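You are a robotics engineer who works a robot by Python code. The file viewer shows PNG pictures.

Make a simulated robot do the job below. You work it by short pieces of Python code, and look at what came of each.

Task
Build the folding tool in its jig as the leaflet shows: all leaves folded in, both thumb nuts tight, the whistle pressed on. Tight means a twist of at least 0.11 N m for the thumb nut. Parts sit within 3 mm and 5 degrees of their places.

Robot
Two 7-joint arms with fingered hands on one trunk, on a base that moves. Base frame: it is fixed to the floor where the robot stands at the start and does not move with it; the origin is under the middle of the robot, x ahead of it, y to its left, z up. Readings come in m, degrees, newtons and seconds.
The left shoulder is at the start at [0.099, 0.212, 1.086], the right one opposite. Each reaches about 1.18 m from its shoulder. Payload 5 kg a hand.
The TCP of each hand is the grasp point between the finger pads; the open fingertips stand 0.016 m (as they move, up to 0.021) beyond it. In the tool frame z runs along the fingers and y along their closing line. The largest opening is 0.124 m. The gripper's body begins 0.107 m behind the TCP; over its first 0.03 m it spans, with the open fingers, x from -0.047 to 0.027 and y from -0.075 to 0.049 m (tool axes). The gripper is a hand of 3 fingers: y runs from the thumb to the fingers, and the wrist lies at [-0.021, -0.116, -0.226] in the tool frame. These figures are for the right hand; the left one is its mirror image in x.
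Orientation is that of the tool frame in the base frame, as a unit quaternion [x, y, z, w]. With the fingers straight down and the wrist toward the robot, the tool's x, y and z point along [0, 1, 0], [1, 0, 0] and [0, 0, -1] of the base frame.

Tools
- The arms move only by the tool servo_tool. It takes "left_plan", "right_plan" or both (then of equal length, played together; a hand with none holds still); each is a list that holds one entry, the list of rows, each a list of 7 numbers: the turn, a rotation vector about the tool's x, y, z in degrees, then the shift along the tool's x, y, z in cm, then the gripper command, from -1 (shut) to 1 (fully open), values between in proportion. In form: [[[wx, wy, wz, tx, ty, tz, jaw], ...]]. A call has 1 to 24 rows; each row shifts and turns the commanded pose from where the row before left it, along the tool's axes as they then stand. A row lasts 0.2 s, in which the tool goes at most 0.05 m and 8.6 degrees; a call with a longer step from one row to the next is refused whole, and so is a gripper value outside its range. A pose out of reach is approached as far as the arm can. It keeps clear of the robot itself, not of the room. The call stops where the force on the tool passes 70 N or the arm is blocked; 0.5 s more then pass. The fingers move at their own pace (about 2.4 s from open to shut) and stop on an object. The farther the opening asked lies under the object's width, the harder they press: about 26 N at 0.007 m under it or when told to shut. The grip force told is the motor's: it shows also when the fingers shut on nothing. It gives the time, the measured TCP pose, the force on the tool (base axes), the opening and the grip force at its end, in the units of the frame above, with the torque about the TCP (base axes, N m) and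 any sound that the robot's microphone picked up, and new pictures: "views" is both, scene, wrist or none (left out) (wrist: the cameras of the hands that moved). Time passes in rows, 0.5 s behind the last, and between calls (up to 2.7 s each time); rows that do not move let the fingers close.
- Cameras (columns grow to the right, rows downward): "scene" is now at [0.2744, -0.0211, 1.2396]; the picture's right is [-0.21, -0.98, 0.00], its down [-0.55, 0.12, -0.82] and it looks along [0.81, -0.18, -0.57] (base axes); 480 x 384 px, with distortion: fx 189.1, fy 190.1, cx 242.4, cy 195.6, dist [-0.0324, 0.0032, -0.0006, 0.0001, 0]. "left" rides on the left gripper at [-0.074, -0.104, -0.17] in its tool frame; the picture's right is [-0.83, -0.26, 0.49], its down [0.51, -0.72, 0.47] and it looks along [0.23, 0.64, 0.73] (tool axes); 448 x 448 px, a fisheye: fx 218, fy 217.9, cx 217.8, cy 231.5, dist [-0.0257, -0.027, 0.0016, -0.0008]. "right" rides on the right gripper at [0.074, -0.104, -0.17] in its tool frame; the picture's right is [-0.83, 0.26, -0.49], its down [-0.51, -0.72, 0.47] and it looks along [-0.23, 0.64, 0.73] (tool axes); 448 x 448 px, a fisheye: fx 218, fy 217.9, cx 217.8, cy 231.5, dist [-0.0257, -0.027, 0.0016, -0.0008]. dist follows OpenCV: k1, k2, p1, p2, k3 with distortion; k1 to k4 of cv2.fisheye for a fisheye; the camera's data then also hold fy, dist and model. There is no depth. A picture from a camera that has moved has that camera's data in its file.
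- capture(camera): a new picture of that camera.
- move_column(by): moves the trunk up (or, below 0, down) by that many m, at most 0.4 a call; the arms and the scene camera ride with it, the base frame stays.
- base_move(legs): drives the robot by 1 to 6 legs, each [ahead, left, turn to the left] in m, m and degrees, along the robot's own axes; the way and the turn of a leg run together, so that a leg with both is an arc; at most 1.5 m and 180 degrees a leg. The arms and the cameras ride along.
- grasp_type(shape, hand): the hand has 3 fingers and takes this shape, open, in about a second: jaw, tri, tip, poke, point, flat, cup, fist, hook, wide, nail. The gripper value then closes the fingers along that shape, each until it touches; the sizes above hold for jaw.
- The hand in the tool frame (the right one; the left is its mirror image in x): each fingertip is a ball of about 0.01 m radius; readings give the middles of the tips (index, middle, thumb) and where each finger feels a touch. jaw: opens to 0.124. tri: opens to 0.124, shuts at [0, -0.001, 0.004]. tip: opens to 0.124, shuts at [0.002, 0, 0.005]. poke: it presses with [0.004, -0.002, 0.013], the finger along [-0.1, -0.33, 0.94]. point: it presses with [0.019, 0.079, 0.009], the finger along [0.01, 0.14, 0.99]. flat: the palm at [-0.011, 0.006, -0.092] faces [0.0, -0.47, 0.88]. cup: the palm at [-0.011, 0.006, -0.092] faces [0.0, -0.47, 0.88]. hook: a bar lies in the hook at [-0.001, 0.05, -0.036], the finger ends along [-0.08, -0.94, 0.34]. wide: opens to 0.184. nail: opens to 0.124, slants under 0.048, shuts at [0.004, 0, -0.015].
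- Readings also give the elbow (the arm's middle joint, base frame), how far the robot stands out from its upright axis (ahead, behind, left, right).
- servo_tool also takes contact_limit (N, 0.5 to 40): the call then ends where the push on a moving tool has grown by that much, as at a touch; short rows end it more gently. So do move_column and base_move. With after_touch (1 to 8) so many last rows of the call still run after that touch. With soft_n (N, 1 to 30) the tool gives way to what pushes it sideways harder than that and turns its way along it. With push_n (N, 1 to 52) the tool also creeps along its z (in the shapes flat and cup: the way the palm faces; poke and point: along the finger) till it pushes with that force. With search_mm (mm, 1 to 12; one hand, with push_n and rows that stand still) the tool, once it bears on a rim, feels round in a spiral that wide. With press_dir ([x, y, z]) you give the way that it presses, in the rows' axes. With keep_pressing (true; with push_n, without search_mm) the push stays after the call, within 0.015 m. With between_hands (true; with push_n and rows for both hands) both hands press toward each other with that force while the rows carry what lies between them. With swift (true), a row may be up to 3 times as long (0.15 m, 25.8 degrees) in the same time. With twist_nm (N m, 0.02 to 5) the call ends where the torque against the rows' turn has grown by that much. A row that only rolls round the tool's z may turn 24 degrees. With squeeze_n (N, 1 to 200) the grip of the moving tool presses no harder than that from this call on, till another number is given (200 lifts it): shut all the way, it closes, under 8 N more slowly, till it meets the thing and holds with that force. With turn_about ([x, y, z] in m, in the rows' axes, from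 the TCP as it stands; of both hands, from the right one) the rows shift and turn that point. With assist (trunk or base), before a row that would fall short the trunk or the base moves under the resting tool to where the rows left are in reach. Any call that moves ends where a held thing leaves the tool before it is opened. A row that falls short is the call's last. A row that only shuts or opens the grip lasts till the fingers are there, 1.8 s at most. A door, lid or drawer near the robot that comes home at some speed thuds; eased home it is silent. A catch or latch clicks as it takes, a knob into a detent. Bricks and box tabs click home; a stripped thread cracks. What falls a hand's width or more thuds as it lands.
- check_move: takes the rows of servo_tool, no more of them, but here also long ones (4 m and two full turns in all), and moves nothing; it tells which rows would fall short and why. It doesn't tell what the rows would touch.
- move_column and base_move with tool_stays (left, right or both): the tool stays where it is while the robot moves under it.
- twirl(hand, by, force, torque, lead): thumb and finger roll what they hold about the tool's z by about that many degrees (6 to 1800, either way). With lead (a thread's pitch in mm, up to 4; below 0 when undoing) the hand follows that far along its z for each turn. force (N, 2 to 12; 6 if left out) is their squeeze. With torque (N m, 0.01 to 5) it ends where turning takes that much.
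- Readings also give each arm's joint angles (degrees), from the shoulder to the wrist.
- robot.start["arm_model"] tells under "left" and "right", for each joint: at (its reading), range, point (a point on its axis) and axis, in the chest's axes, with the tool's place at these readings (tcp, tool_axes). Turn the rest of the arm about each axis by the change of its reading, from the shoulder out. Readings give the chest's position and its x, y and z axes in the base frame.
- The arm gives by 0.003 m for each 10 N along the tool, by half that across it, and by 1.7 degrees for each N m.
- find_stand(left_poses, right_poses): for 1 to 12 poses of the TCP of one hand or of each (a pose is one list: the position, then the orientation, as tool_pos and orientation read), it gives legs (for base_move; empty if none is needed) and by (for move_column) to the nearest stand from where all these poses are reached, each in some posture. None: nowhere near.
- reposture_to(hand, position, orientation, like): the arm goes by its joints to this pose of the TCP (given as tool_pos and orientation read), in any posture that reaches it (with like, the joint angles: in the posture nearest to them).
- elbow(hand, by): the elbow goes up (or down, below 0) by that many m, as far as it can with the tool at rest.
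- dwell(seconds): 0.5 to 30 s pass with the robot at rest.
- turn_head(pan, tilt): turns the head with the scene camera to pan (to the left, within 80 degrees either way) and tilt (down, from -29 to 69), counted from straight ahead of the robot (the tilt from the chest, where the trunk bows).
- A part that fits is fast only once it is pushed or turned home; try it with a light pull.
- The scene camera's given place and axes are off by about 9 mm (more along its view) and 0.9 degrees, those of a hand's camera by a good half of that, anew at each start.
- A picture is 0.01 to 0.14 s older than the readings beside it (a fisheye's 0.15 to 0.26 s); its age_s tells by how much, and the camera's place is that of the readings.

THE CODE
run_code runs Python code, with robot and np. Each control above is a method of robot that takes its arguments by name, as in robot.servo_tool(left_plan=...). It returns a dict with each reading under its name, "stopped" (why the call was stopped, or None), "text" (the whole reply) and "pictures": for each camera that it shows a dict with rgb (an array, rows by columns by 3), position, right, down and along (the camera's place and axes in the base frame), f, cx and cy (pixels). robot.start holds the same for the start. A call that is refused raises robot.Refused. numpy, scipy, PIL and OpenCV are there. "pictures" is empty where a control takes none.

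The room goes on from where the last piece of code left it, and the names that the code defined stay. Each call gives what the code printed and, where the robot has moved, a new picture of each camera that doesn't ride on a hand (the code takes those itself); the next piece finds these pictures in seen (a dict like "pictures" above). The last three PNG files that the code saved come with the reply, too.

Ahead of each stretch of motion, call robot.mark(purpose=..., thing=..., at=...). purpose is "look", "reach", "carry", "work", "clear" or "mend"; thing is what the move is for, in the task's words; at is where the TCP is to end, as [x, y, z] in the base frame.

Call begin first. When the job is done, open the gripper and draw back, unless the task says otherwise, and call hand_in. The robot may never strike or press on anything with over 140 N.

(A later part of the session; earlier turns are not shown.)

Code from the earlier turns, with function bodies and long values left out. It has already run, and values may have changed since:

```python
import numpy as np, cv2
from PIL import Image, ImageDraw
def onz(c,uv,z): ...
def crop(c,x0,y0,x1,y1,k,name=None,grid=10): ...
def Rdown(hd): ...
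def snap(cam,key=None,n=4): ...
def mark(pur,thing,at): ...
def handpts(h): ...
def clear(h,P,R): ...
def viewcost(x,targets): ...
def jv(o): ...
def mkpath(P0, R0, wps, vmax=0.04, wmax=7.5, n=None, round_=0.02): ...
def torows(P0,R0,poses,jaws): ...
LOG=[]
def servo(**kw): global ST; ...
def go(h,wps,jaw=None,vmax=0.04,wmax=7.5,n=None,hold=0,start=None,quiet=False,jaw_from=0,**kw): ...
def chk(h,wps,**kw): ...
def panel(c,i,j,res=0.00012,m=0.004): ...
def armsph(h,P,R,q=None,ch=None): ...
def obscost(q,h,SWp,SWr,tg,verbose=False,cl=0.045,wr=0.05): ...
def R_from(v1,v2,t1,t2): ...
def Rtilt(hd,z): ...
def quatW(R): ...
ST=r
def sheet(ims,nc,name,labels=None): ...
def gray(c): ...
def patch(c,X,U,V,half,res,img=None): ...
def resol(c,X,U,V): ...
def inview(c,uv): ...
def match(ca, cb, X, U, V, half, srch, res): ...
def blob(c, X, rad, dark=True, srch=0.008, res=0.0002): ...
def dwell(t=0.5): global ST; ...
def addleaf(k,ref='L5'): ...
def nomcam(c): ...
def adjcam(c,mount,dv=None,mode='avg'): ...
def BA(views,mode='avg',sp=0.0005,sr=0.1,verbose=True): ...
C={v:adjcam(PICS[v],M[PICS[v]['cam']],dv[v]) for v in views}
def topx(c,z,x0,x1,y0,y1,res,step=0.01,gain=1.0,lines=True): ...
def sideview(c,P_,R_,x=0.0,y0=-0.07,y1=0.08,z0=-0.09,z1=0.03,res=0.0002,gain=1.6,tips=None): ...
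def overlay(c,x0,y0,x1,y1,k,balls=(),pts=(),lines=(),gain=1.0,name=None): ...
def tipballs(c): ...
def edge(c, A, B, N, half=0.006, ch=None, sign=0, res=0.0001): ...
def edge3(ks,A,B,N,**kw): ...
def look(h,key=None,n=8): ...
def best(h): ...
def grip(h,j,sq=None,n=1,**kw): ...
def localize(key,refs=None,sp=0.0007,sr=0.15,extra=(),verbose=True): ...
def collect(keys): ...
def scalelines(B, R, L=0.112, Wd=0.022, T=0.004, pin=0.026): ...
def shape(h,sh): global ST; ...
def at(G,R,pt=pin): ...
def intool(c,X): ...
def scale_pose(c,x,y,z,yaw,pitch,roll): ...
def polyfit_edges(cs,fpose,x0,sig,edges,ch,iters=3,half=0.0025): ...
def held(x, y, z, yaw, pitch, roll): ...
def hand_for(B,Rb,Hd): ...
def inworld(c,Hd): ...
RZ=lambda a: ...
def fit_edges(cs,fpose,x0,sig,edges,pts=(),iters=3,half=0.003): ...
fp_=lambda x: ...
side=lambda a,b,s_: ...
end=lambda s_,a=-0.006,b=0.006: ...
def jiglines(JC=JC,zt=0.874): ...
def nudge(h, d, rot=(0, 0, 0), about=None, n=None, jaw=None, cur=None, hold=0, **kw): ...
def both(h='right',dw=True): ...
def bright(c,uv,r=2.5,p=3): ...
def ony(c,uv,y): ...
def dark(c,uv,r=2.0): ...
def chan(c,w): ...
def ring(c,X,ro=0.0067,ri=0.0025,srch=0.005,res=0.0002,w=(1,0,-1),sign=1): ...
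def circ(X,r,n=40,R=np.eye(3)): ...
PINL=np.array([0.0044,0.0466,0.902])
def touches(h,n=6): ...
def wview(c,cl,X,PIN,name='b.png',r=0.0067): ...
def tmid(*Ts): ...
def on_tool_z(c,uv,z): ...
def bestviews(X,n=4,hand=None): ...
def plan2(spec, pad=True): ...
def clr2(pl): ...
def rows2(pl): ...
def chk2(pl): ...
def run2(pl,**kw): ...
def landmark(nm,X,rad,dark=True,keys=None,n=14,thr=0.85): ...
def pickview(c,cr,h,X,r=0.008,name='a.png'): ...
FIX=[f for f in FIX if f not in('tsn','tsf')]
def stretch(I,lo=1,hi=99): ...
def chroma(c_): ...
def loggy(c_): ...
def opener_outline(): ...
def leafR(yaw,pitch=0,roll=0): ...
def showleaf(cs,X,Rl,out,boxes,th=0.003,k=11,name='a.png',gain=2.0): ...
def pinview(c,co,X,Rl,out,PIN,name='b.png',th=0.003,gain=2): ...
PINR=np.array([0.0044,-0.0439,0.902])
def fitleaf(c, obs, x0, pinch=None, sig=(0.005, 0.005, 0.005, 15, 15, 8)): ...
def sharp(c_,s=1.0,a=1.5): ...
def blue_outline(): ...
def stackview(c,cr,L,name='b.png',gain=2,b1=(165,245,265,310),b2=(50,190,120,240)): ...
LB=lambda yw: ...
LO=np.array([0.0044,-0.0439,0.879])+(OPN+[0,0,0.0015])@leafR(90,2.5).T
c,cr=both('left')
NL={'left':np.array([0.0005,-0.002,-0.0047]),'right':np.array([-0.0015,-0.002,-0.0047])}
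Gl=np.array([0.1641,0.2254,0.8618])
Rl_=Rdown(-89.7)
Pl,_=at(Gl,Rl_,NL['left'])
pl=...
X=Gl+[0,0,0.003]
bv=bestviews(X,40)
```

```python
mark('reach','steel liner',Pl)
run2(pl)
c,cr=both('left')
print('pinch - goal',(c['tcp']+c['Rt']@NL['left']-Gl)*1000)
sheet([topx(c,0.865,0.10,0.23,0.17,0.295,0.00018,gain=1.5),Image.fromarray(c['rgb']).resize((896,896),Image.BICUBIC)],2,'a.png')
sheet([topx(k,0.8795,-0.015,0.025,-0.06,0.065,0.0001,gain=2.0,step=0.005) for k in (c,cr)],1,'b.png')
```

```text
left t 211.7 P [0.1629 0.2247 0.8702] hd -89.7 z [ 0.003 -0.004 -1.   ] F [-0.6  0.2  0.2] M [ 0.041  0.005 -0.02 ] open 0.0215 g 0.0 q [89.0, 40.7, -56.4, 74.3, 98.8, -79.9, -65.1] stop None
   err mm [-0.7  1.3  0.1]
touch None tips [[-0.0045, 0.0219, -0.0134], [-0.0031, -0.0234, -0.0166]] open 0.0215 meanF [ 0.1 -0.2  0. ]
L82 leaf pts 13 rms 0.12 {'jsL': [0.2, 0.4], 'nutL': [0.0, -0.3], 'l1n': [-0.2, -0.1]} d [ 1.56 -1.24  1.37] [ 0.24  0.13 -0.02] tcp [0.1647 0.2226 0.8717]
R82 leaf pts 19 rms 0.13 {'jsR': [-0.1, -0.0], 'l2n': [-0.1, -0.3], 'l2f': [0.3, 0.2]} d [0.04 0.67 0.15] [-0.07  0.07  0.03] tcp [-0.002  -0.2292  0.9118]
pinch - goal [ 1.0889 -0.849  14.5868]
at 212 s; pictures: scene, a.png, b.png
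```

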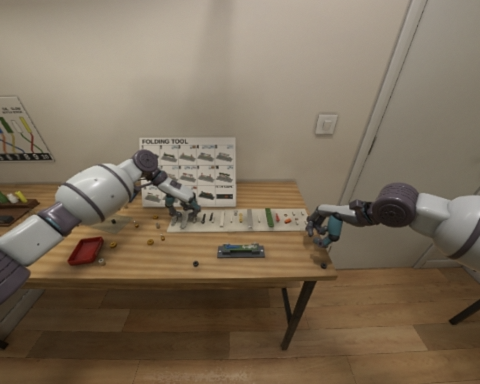

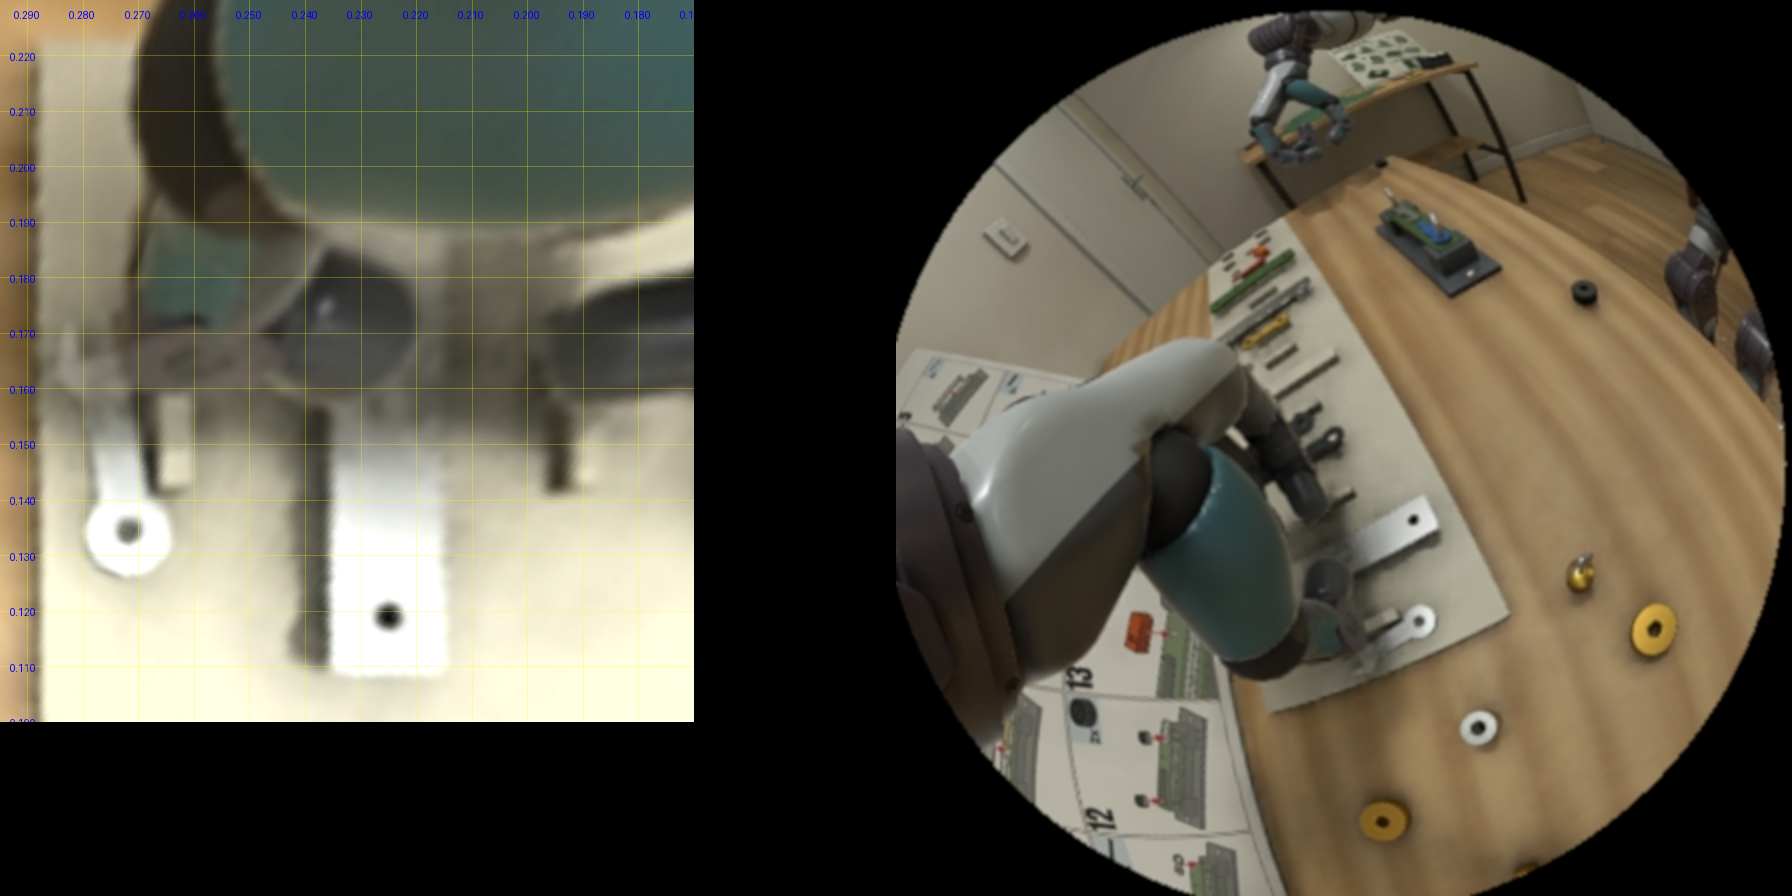

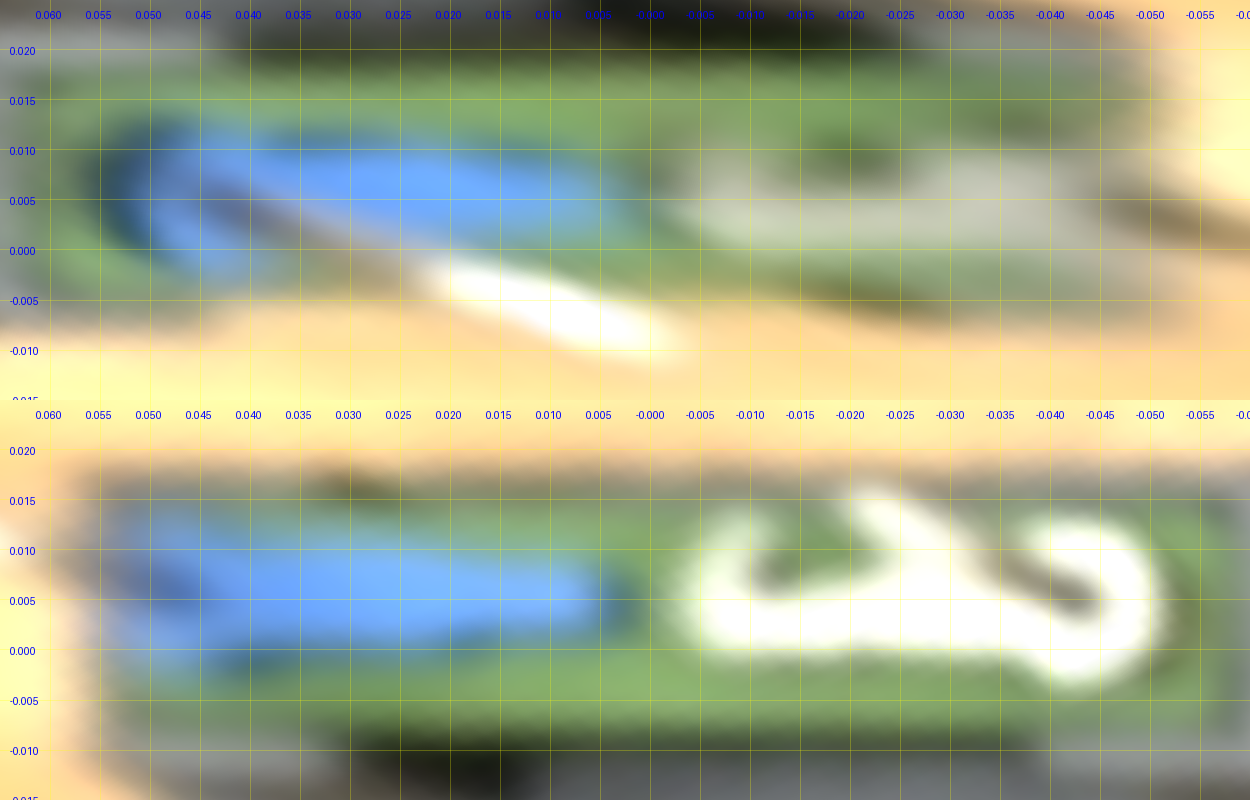

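```python
r=nudge('left',[-0.0009,0.0005,-0.0141],n=5,contact_limit=2.5);print(ST.get('left_touch'),best('left')[0])
grip('left',-1,6);T=ST.get('left_touch')
FIX=[f for f in FIX if f not in('l1n','l1f')]
if T and T[0] and T[2]:
    mark('carry','steel liner',[0.005,0.0,0.88])
    nudge('left',[0,0,0.016],n=3)
c,cr=both('left')
sheet([overlay(c,160,215,300,330,7,gain=1.6),topx(c,c['tcp'][2]+0.0065,0.10,0.23,0.17,0.295,0.00018,gain=1.5)],2,'a.png')
```

```text
left t 213.5 P [0.1627 0.2219 0.8568] hd -89.6 z [ 0.    -0.002 -1.   ] F [ 0.2  0.1 -0.2] M [0.011 0.026 0.   ] open 0.0215 g 0.1 q [88.1, 40.3, -56.5, 73.7, 98.3, -79.2, -65.8] stop None
None [0.163  0.2215 0.8564]
left t 214.8 P [0.1628 0.2219 0.8573] hd -89.6 z [ 0.002 -0.002 -1.   ] F [-0.2 -0.7  0.8] M [ 0.043 -0.026 -0.01 ] open 0.011 g 5.3 q [88.1, 40.4, -56.5, 73.7, 98.3, -79.2, -65.8] stop None
   tips [[-0.0047, 0.0149, -0.0137], [0.0133, -0.0037, -0.0633], [-0.0034, -0.0181, -0.0167]] ['left_touch: [[-0.0028, 0.008, -0.0072], -, [-0.006, -0.0127, -0.0074]]']
left t 215.8 P [0.1626 0.2241 0.8722] hd -89.6 z [ 0.002 -0.002 -1.   ] F [ 0.   0.2 -0.9] M [ 0.015 -0.037 -0.02 ] open 0.0106 g 4.9 q [88.9, 40.7, -55.9, 74.4, 98.5, -80.2, -64.9] stop None
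touch [[-0.0032, 0.0085, -0.0085], None, [-0.0057, -0.0119, -0.0066]] tips [[-0.0047, 0.0149, -0.0137], [-0.0023, -0.0189, -0.0158]] open 0.0106 meanF [-0.6 -0.1 -0.1]
L83 leaf pts 13 rms 0.13 {'jsL': [0.2, 0.5], 'nutL': [-0.1, -0.4]} d [ 1.72 -0.49  1.29] [0.29 0.1  0.01] tcp [0.1645 0.2231 0.8736]
R83 leaf pts 19 rms 0.12 {'jsR': [-0.1, -0.2], 'l2n': [0.1, -0.0], 'l2f': [0.2, 0.3]} d [0.18 0.6  0.01] [-0.09  0.07  0.03] tcp [-0.0019 -0.2293  0.9117]
at 216 s; pictures: scene, a.png
```

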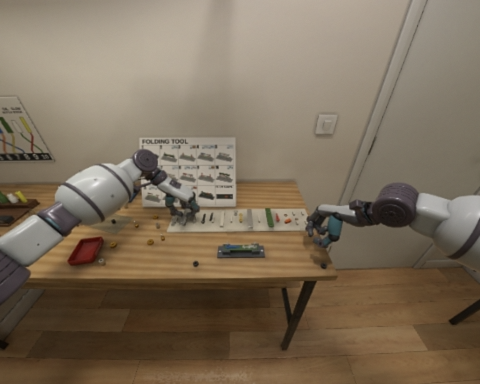

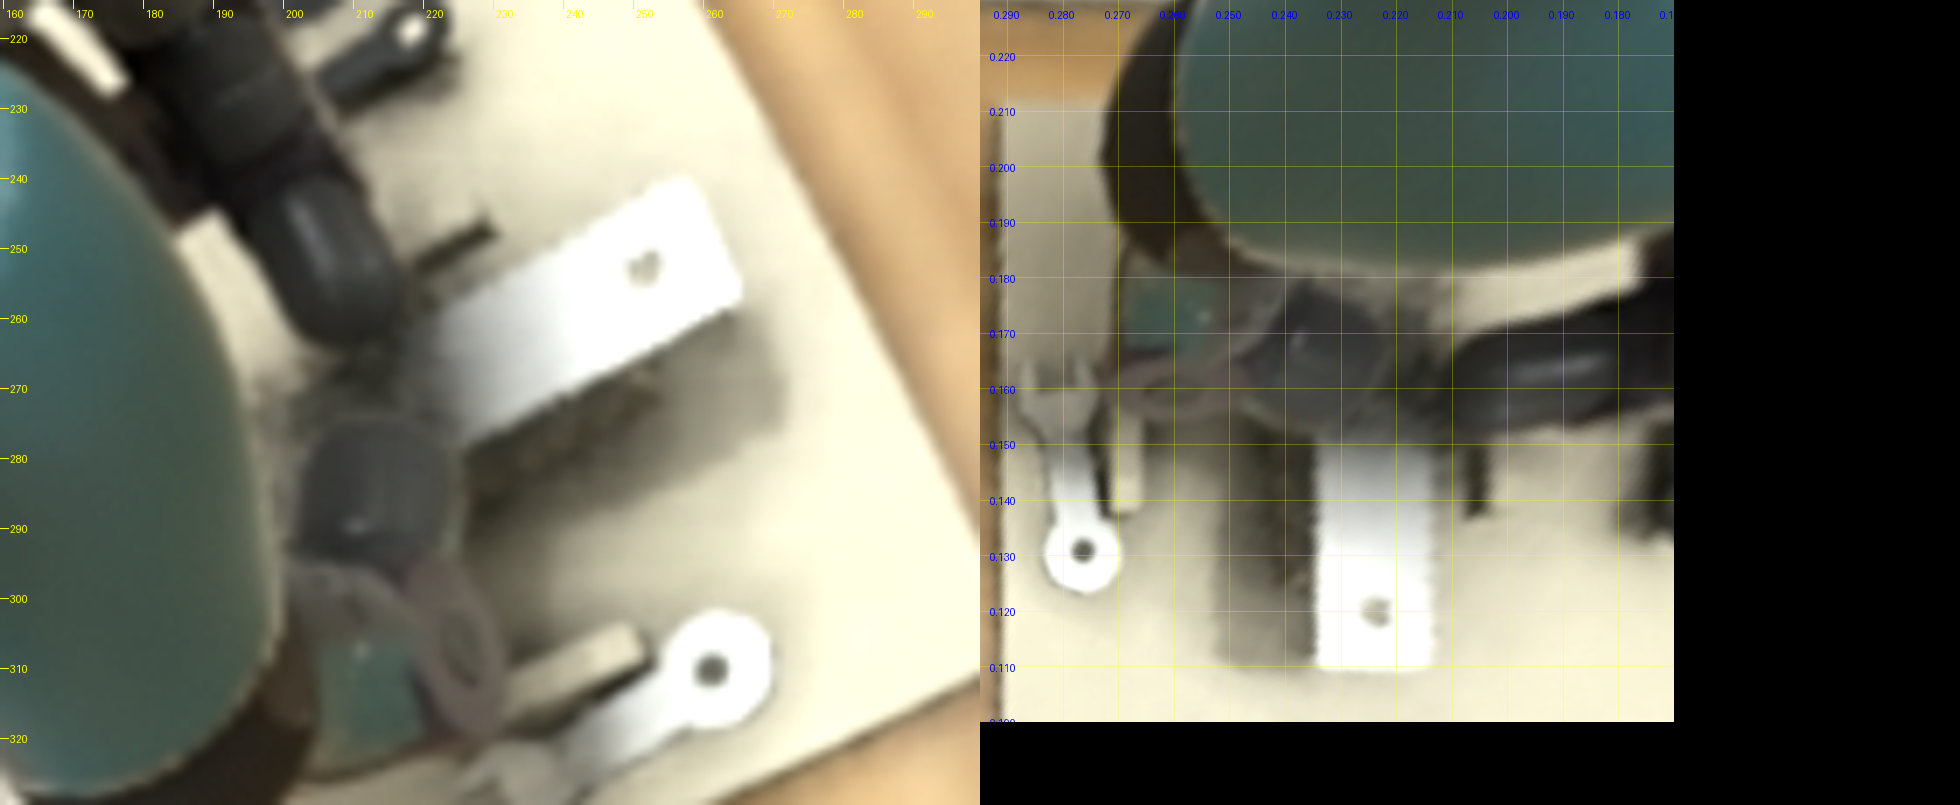

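```python
lc=np.array([0.0006,-0.0012,-0.0075]);JC=(PINL+PINR)/2
Rp=Rdown(0);Pp,_=at(JC+[0,0,0.009],Rp,lc)
mark('carry','steel liner',Pp-[0,0,0.03])
pl=plan2({'left':dict(start=(c['tcp'],c['Rt']),wps=[(c['tcp']+[-0.012,-0.015,0.03],Rdown(-85)),(np.array([0.085,0.125,0.925]),Rdown(-48)),(Pp+[0.008,0.012,0.014],Rdown(-6)),(Pp,Rp)],vmax=0.025,wmax=7)});clr2(pl)
run2(pl,squeeze_n=8)
c,cr=both('left')
def liner_outline(L=0.110,W=0.0215,r=0.003):
    o=[]
    for sx,sy,a0 in((1,1,0),(-1,1,90),(-1,-1,180),(1,-1,270)):
        for a in np.radians(np.linspace(a0,a0+90,4)): o.append([sx*(L/2-r)+r*np.cos(a),sy*(W/2-r)+r*np.sin(a),0])
    o.append(o[0]);o=np.array(o);return np.vstack([np.linspace(a,b,6) for a,b in zip(o[:-1],o[1:])])
LIN=liner_outline();HS=0.0451
def plateview(c,co,B,Rb,name='b.png',gain=1.6,pins=True,th=0.0015):
    L=[B+(LIN+[0,0,th/2])@Rb.T]+[circ(B+Rb@[s*HS,0,0],0.0024,R=Rb) for s in(1,-1)]+[[p_,p_-[0,0,0.02]] for p_ in(PINL,PINR)]
    if c['cam']=='left': b1,b2=(185,225,285,295),(48,180,128,236)
    else: b1,b2=(151,225,251,295),(318,182,398,238)
    sheet([overlay(c,*b1,9,lines=ll,gain=gain) for ll in(L,[])]+[overlay(co,*b2,11,lines=ll,gain=gain) for ll in(L,[])],2,name)
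B=c['tcp']+c['Rt']@lc;Rb=c['Rt']@np.diag([1,-1,-1.])
plateview(c,cr,B,Rb)
```

```text
rows 16 arm-arm 0.11 at 15 leaflet L/R [0.064 9.   ] end q {'left': [113.0, 35.0, -98.0, 122.0, 43.0, -83.0, 92.0], 'right': [78.0, 70.0, -58.0, 119.0, 73.0, -52.0, 49.0]}
left t 217.6 P [0.1457 0.1998 0.9061] hd -80.8 z [ 0.  0. -1.] F [0.4 0.3 1. ] M [-0.005  0.041 -0.01 ] open 0.0 g 1.4 q [89.5, 43.8, -56.2, 84.0, 95.9, -75.3, -49.8] stop stopped in row 5 (left hand): the held thing left the tool; the commanded pose is now the measured one
   err mm [140.1 199.1   2.6]
touch None tips [[-0.007, 0.0056, -0.0142], [-0.0032, -0.0095, -0.0177]] open 0.0 meanF [-0.1 -0.2  0.1]
L84 leaf pts 14 rms 0.13 {'jsL': [0.1, 0.1], 'nutL': [0.1, -0.4], 'l2n': [0.2, 0.7]} d [ 1.02 -0.14  2.28] [0.31 0.05 0.14] tcp [0.1458 0.1995 0.909 ]
R84 leaf pts 18 rms 0.16 {'jsR': [-0.2, -0.0], 'l2n': [0.1, -0.1], 'l2f': [-0.0, 0.5]} d [-0.62  0.52  0.28] [ 0.05 -0.04  0.05] tcp [-0.0021 -0.2289  0.911 ]
at 218 s; pictures: scene, b.png
```

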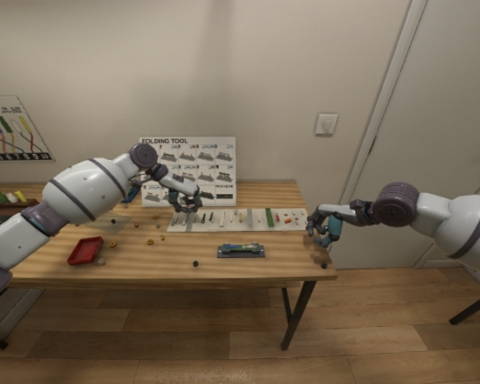

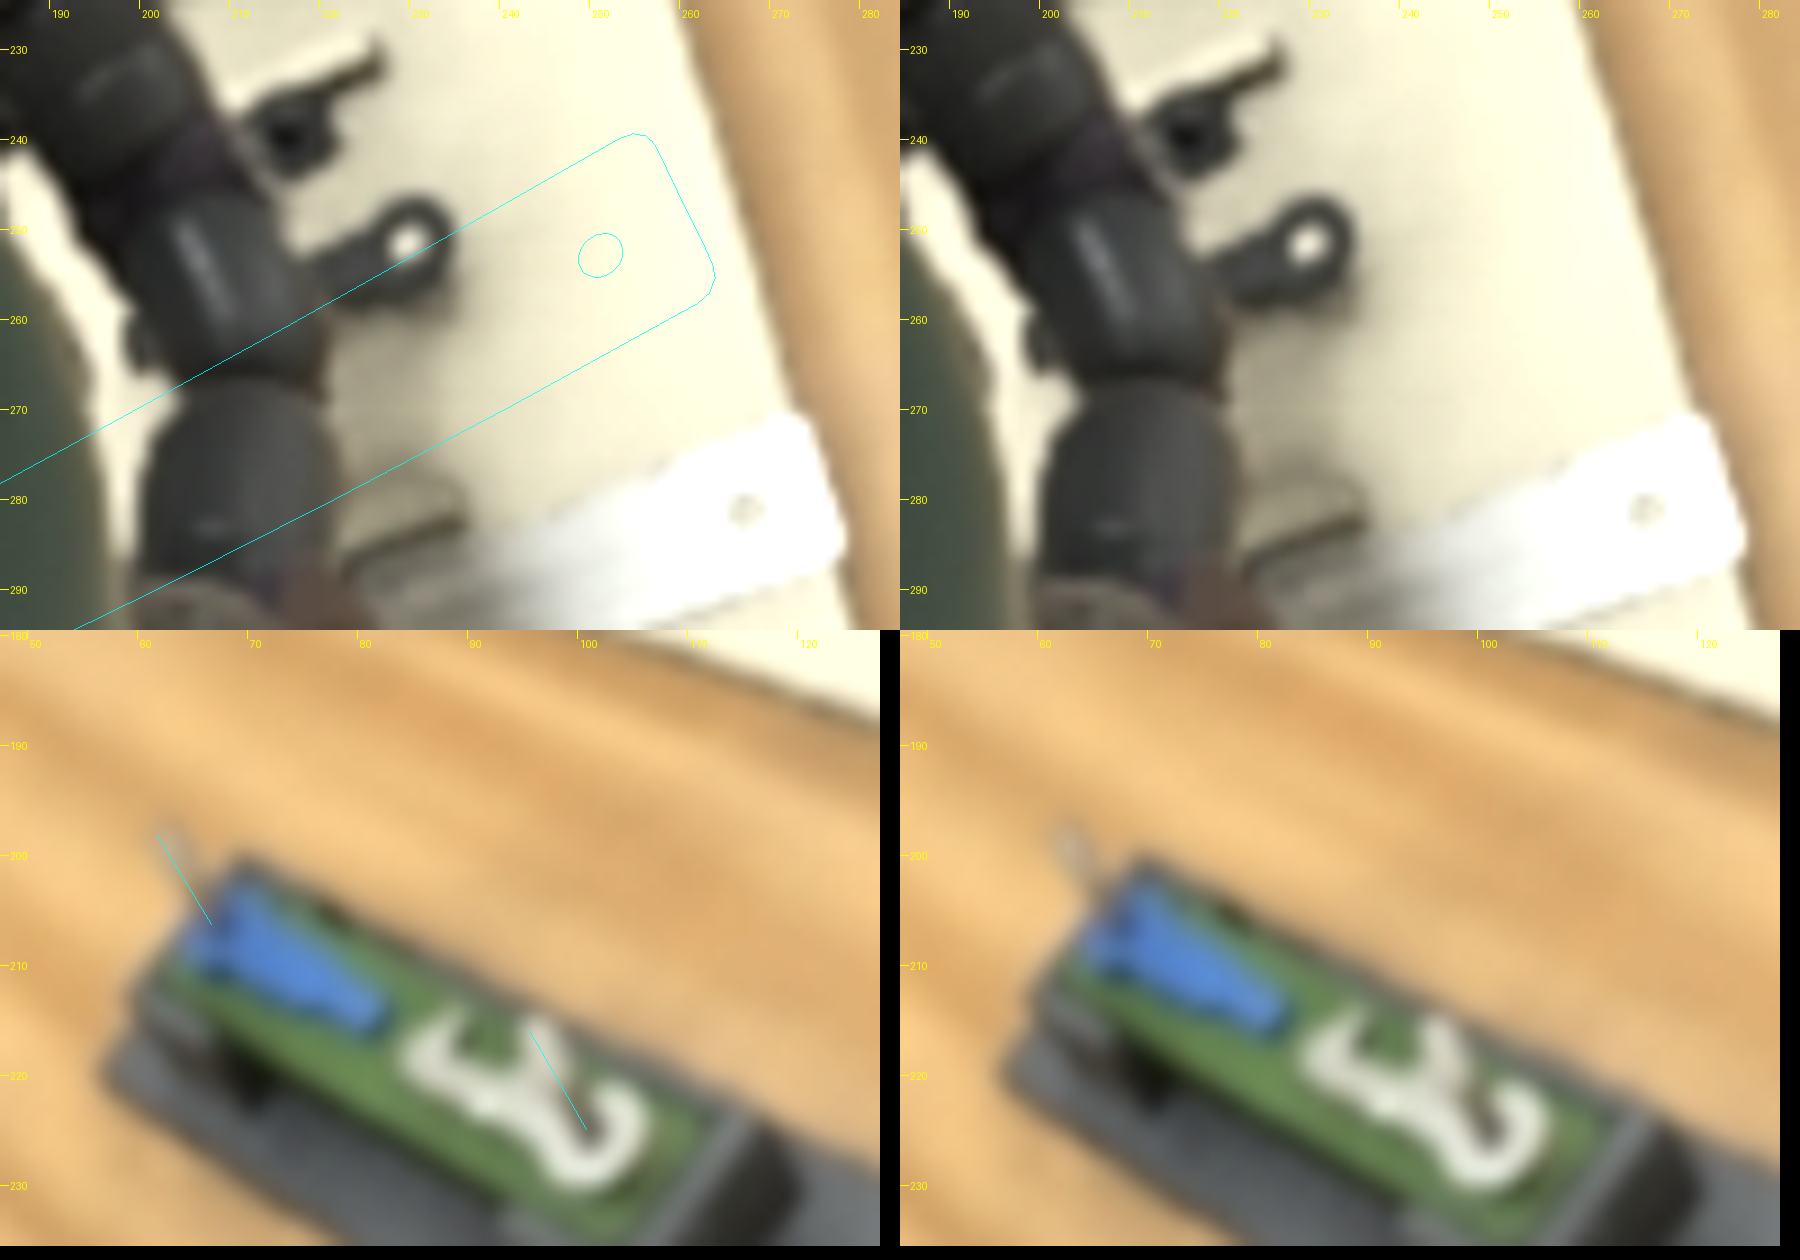

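```python
print(LOG[-1][1]['text'][:900])
sheet([topx(c,0.856,0.07,0.24,0.14,0.30,0.0002,gain=1.3),crop(c,130,200,330,380,5)],2,'a.png')
s=snap('scene');sheet([crop(s,150,190,240,250,10),crop(cr,30,110,130,190,9)],2,'b.png')
```

```text
t: 217.6
left_tool_pos: [0.8388, 0.1525, 0.9061]
left_orientation: [0.994, -0.107, 0.0, 0.0]
left_contact_force: [0.5, 0.1, 1.0]
left_ft_torque: [0.01, 0.04, -0.01]
left_opening: 0.0
left_gripper_force: 1.4
left_shape: nail
left_fingertips: [[-0.0059, 0.007, -0.0135], [0.0133, -0.0033, -0.0572], [-0.0036, -0.0109, -0.0164]]
left_joint angles: [89.5, 43.8, -56.2, 84.0, 95.9, -75.3, -49.8]
left_elbow: [0.5942, 0.5976, 1.0696]
right_tool_pos: [0.5457, -0.1926, 0.9098]
right_orientation: [0.773, 0.59, 0.142, -0.182]
right_contact_force: [0.5, 0.0, -0.6]
right_ft_torque: [0.04, 0.05, -0.03]
right_opening: 0.0126
right_gripper_force: 0.0
right_shape: nail
right_fingertips: [[0.0049, 0.0174, -0.0134], [-0.0113, -0.0037, -0.057], [0.0023, -0.0176, -0.016]]
right_joint angles: [87.6, 71.4, -69.1, 119.4, 74.0, -49.0, 50.3]
right_elbow: [0.0106, -0.4372, 1.1443]
left joints allow a turn about the t
at 218 s; pictures: a.png, b.png
```

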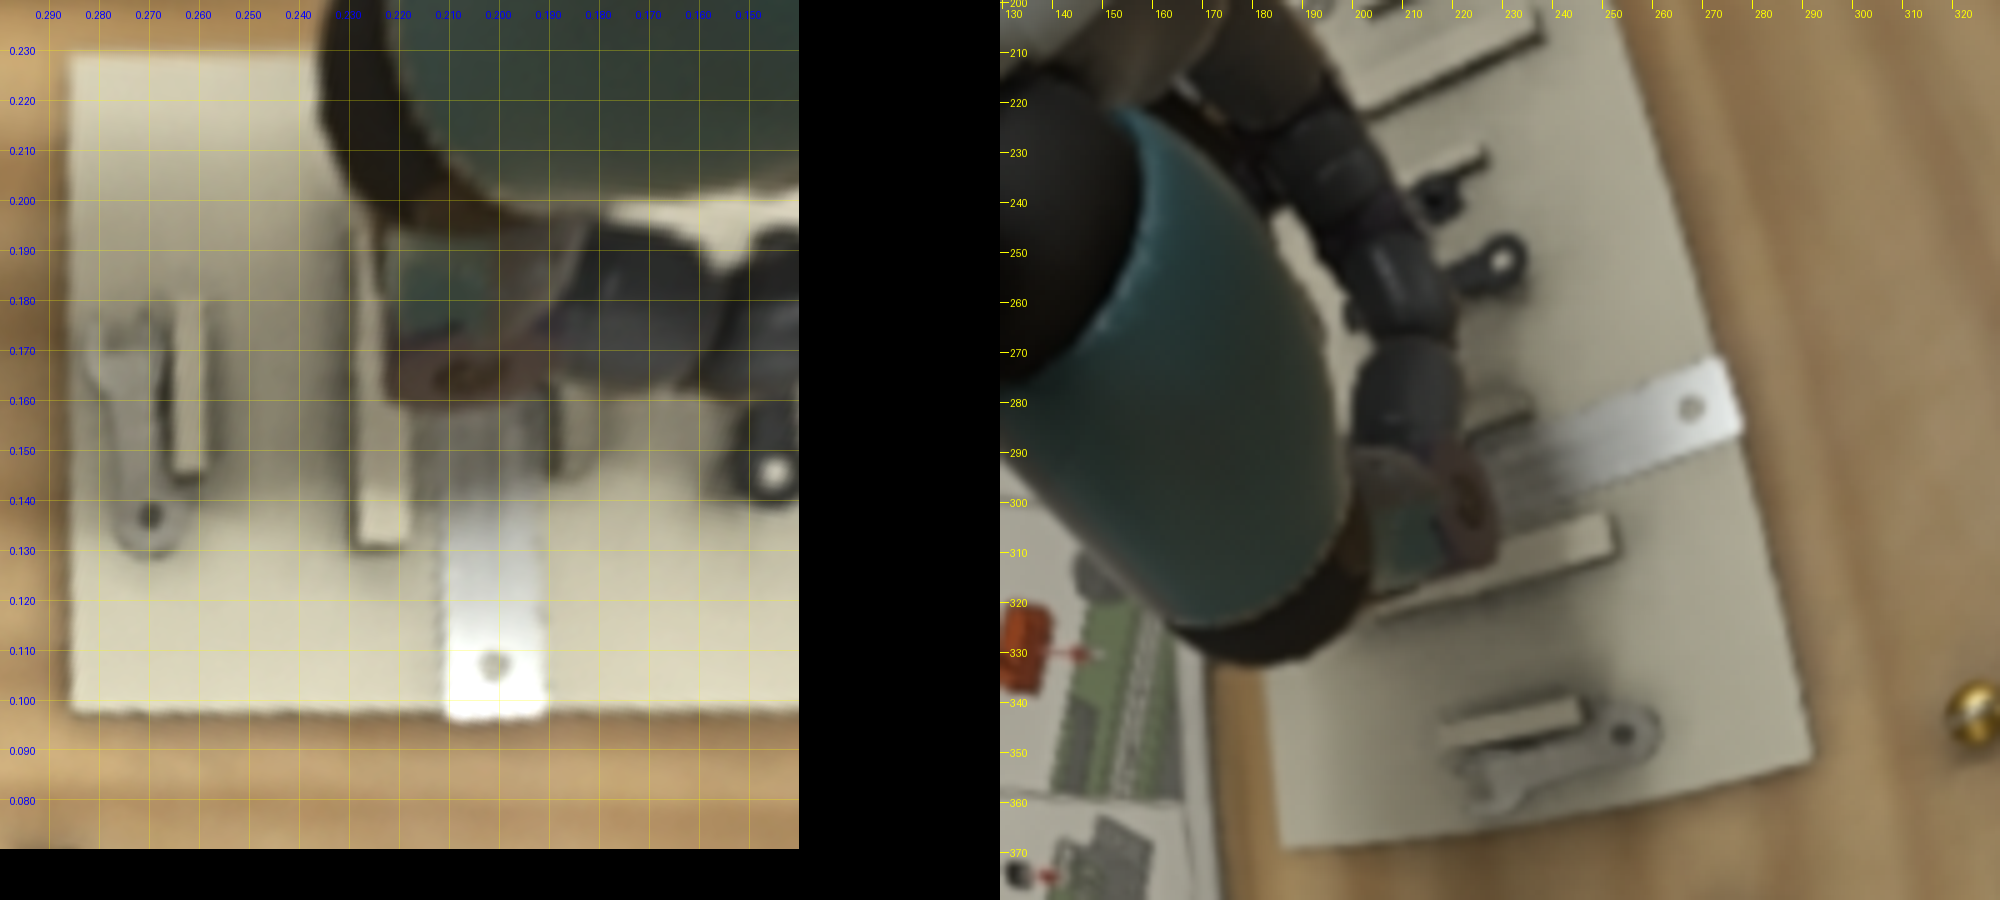

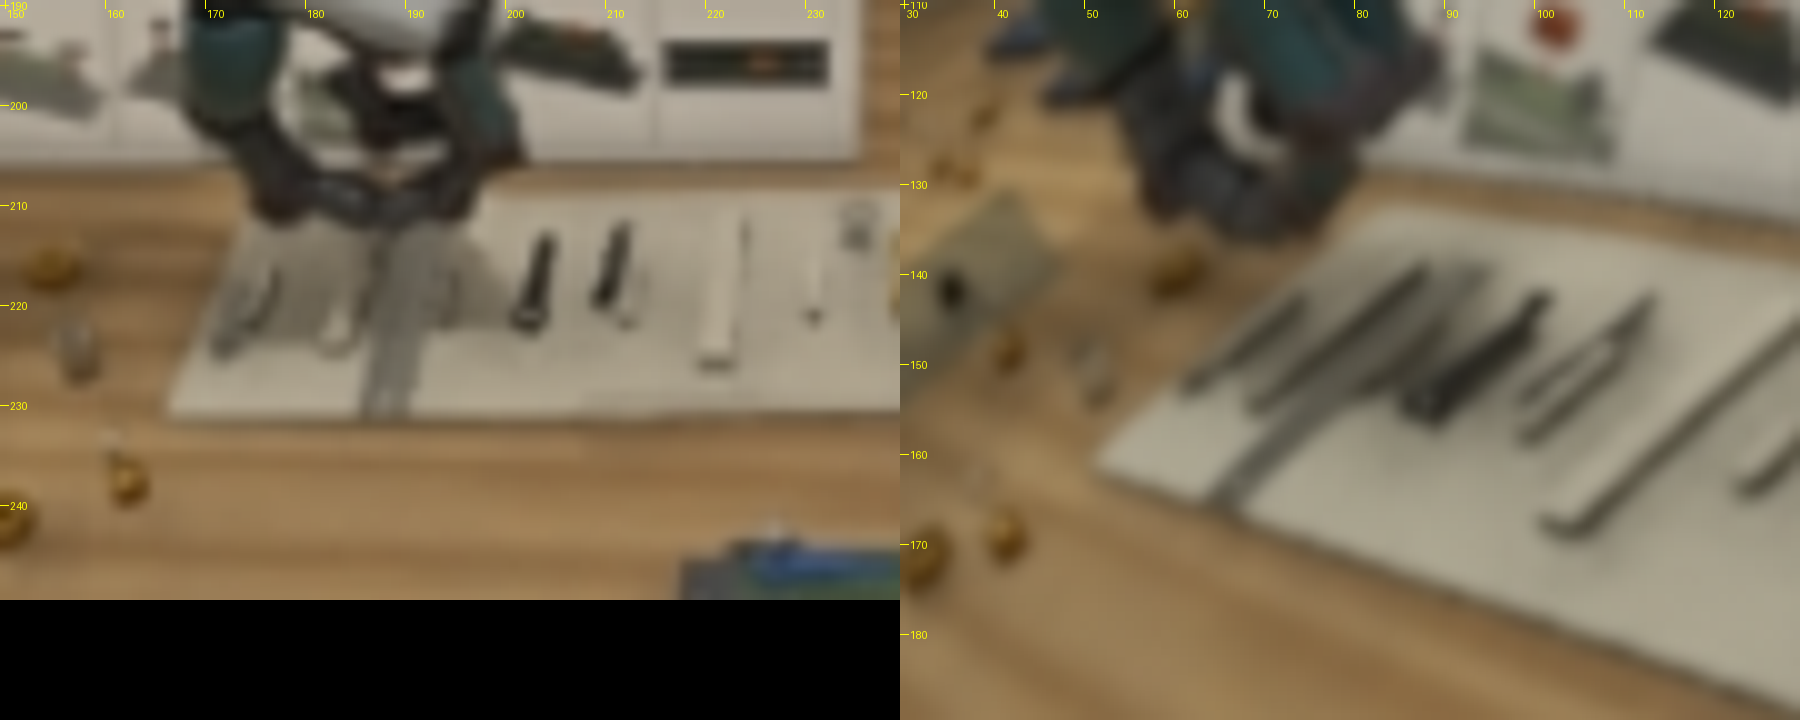

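```python
for i,(kw,r) in enumerate(LOG):
    for h in('left','right'):
        T=r.get(h+'_touch')
        if T and T[0] and T[2] and r[h+'_shape']=='nail' and h+'_plan' in kw:
            t=np.array(r[h+'_fingertips']);print(i,h[0],r['t'],kw.get('squeeze_n',''),'g',r[h+'_gripper_force'],'op',r[h+'_opening'],'I',((np.array(T[0]))*1000).round(1),((np.array(T[0])-t[0])*1000).round(1),'T',(np.array(T[2])*1000).round(1),((np.array(T[2])-t[2])*1000).round(1))
for uv in((325,343),): print(onz(c,uv,0.855))
c82=C['L82']
for uv in((342,287),(379,315),(291,364),(244,410)): print(onz(c82,uv,0.853))
```

```text
23 r 72.2 5 g 4.5 op 0.0149 I [ 2.9  9.1 -6.9] [-2.  -6.8  8.9] T [ -0.2 -14.3  -6.9] [-2.5  7.  10. ]
24 r 73.9  g 4.5 op 0.0147 I [-0.5  8.7 -7.1] [-5.3 -7.1  6.9] T [ -2.7 -13.2  -6.4] [-4.5  7.5  9.8]
25 r 74.9 9 g 8.8 op 0.0143 I [-0.8  7.9 -6.7] [-5.6 -7.9  7.3] T [ -3.  -12.9  -6.3] [-5.5  7.9  9.4]
26 r 79.0  g 8.9 op 0.014 I [-1.1  8.4 -6.8] [-6.  -7.   6.8] T [ -2.6 -14.1  -6.1] [-5.1  6.7  9.6]
27 r 80.6  g 9.0 op 0.014 I [-0.2  7.8 -5.7] [-5.1 -7.6  7.9] T [ -3.5 -13.5  -6.1] [-6.   7.3  9.6]
28 r 82.2  g 9.0 op 0.014 I [-1.4  8.  -6.4] [-6.3 -7.4  7.2] T [ -3.3 -14.2  -6.9] [-5.8  6.6  8.8]
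29 r 84.0  g 9.1 op 0.014 I [-0.6  7.9 -6.6] [-5.5 -7.5  7. ] T [ -3.  -14.   -5.9] [-5.5  6.8  9.8]
30 r 85.2  g 9.9 op 0.0134 I [-0.9  7.8 -5.7] [-5.8 -7.6  7.9] T [ -3.7 -13.2  -4.6] [-6.2  7.6 11.1]
31 r 86.6  g 8.8 op 0.0134 I [-1.6  7.4 -6.4] [-6.5 -8.   7.2] T [ -2.9 -14.5  -4.8] [-5.4  6.3 10.9]
37 r 98.1 4 g 4.3 op 0.0024 I [ 3.7  4.  -6.7] [-2.7 -6.1  7.4] T [ 4.5 -9.3 -6.7] [1.9 4.5 9.4]
38 r 102.1  g 3.9 op 0.002 I [ 4.2  4.  -5.4] [-2.2 -6.1  8.7] T [ 4.7 -8.5 -6.9] [2.1 5.3 9.2]
39 r 103.4  g 4.5 op 0.002 I [ 4.2  3.9 -6.9] [-2.2 -6.2  7.2] T [ 5.3 -8.2 -7.3] [2.7 5.6 8.8]
40 r 105.8  g 4.1 op 0.002 I [ 4.2  3.1 -6.4] [-2.2 -7.   7.7] T [ 5.1 -7.7 -6.3] [2.5 6.1 9.8]
41 r 107.3  g 3.8 op 0.002 I [ 3.8  4.5 -6.3] [-2.6 -5.6  7.8] T [ 5.1 -8.  -7.1] [2.5 5.8 9. ]
46 r 117.8 4 g 4.1 op 0.0025 I [ 4.   2.9 -7.5] [-2.4 -7.4  6.8] T [ 4.5 -9.5 -7.5] [1.2 5.3 8.8]
47 r 121.7  g 3.9 op 0.0024 I [ 4.3  2.7 -6.6] [-2.1 -7.6  7.7] T [ 5.6 -9.4 -7.5] [2.3 5.4 8.8]
48 r 124.7  g 3.5 op 0.0029 I [ 4.1  3.1 -7.1] [-2.3 -7.2  7.2] T [ 5.  -8.1 -6.9] [2.3 5.4 9.1]
53 r 135.0 5 g 4.6 op 0.0036 I [-0.1  3.9 -6. ] [-6.2 -7.1  8.5] T [-1.2 -6.2 -6.9] [-4.3  7.8 10.6]
54 r 139.0  g 5.3 op 0.0033 I [-0.5  4.  -5.8] [-6.6 -7.   8.7] T [-1.2 -5.8 -7.6] [-4.3  8.2  9.9]
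55 r 140.8  g 5.1 op 0.0033 I [ 0.5  4.  -6.6] [-5.6 -7.   7.9] T [-0.9 -5.8 -7. ] [-4.   8.2 10.5]
56 r 141.8  g 4.8 op 0.0033 I [ 0.2  4.  -6.4] [-5.9 -7.   8.1] T [-0.5 -6.7 -7. ] [-3.6  7.3 10.5]
57 r 144.3  g 5.1 op 0.0033 I [ 0.   4.1 -5.6] [-6.1 -6.9  8.9] T [-1.5 -6.6 -6.4] [-4.6  7.4 11.1]
58 r 147.0  g 5.1 op 0.0025 I [ 0.2  4.6 -6.4] [-5.9 -6.4  8.1] T [-0.2 -7.  -6.1] [-4.1  7.5  9.4]
68 l 169.0 5 g 5.2 op 0.041 I [-3.8 25.6 -5.9] [ 0.2 -4.5  9. ] T [ -2.  -24.1  -6.4] [0.6 6.5 9.8]
69 l 170.0  g 5.0 op 0.0407 I [-2.  25.  -6.4] [ 2.  -5.1  8.5] T [ -2.1 -23.8  -7. ] [0.5 6.8 9.2]
70 l 172.4  g 5.0 op 0.0407 I [-2.  24.9 -5.9] [ 2.  -5.2  9. ] T [ -2.4 -24.1  -6.1] [ 0.2  6.5 10.1]
71 l 173.3  g 5.1 op 0.0407 I [-1.9 25.  -6.3] [ 2.1 -5.1  8.6] T [ -0.7 -23.6  -5.8] [1.1 7.6 9.5]
77 l 182.8 5 g 5.3 op 0.0046 I [-4.3  4.8 -6.4] [ 1.2 -7.3  8.9] T [ 1.2 -6.1 -5.6] [ 4.   8.1 11. ]
78 l 183.8  g 5.2 op 0.0034 I [-0.4  4.8 -6.1] [ 6.1 -7.3  8.7] T [ 2.4 -5.2 -6. ] [ 4.6  7.2 10.1]
79 l 188.0  g 4.5 op 0.0034 I [ 0.2  5.4 -6.7] [ 6.7 -6.7  8.1] T [ 3.1 -4.8 -5.6] [ 5.3  7.6 10.5]
80 l 189.5  g 5.2 op 0.004 I [ 0.6  4.4 -6.6] [ 7.1 -7.7  8.2] T [ 0.6 -5.5 -6.1] [ 5.1  7.7 10.3]
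81 l 191.3  g 5.0 op 0.0039 I [ 0.   4.4 -5.1] [ 6.5 -7.7  9.7] T [ 0.6 -5.1 -5.6] [ 5.1  8.1 10.8]
82 l 193.0 8 g 7.8 op 0.0037 I [ 0.6  3.6 -6.8] [ 6.7 -7.7  8.2] T [ 1.4 -6.2 -5.9] [ 4.2  8.  10.8]
83 l 194.3  g 8.5 op 0.0037 I [-1.5  4.1 -7.2] [ 4.6 -7.2  7.8] T [ 1.7 -5.8 -5.5] [ 4.5  8.4 11.2]
84 l 195.2  g 7.7 op 0.0037 I [ 0.1  3.  -7. ] [ 6.2 -8.3  8. ] T [ 1.1 -6.9 -6.5] [ 3.9  7.3 10.2]
85 l 197.6  g 7.7 op 0.0028 I [-0.1  5.1 -6.8] [ 5.4 -6.9  7.4] T [ 2.1 -4.6 -6.1] [ 5.6  8.3 10.3]
86 l 200.4  g 8.0 op 0.0028 I [ 0.   3.4 -6.7] [ 5.5 -8.6  7.5] T [ 2.  -5.7 -6.2] [ 5.5  7.2 10.2]
93 l 214.8 6 g 5.3 op 0.011 I [-2.8  8.  -7.2] [ 1.9 -6.9  6.5] T [ -6.  -12.7  -7.4] [-2.6  5.4  9.3]
94 l 215.8  g 4.9 op 0.0106 I [-3.   7.4 -8.5] [ 1.7 -7.5  5.2] T [ -6.4 -12.4  -7.4] [-4.1  6.5  8.4]
[0.0636 0.2878 0.855 ]
[0.0621 0.2857 0.853 ]
[0.0436 0.3275 0.853 ]
[0.1292 0.3274 0.853 ]
[0.184  0.3585 0.853 ]
at 218 s; pictures: none, as the robot has not moved
```

```python
NL={'left':np.array([-0.0035,-0.002,-0.0047]),'right':np.array([0.0035,-0.002,-0.0047])}
G1=np.array([0.1065,0.2008,0.8548]);R1_=Rdown(-88);P1,_=at(G1,R1_,NL['left'])
mark('mend','steel liner',P1)
go('left',[(P1+[0.004,0,0.03],Rdown(-86)),(P1+[0,0,0.011],R1_)],start=(c['tcp'],c['Rt']),jaw=jv(0.023),vmax=0.02)
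c,cr=both('left')
print('pinch - goal',(c['tcp']+c['Rt']@NL['left']-G1)*1000)
sheet([topx(c,0.856,0.07,0.24,0.14,0.30,0.0002,gain=1.3),crop(c,130,200,330,380,5)],2,'a.png')
```

```text
left t 219.8 P [0.1079 0.199  0.8588] hd -88.0 z [ 0.001 -0.006 -1.   ] F [-0.8 -0.7 -0.8] M [ 0.006  0.013 -0.02 ] open 0.0225 g 0.1 q [84.7, 45.0, -56.1, 86.5, 97.2, -75.3, -57.0] stop None
   err mm [-2.2  0.1 -2.3] deg [-0.34 -0.07  0.05] rows 6
touch None tips [[-0.005, 0.0229, -0.0158], [-0.0026, -0.023, -0.0161]] open 0.0225 meanF [0.  0.1 0. ]
L85 leaf pts 7 rms 0.26 {'jsL': [-0.0, 0.5], 'nutL': [0.0, -0.3]} d [ 1.95 -0.92  1.16] [0.3  0.01 0.17] tcp [0.1102 0.1979 0.8603]
R85 leaf pts 19 rms 0.12 {'jsR': [-0.2, -0.0], 'l2n': [0.1, -0.4], 'l2f': [0.3, 0.3]} d [0.09 0.35 0.36] [-0.05  0.02  0.02] tcp [-0.0017 -0.2291  0.9113]
pinch - goal [ 0.0663 -0.9873 10.2102]
at 220 s; pictures: scene, a.png
```

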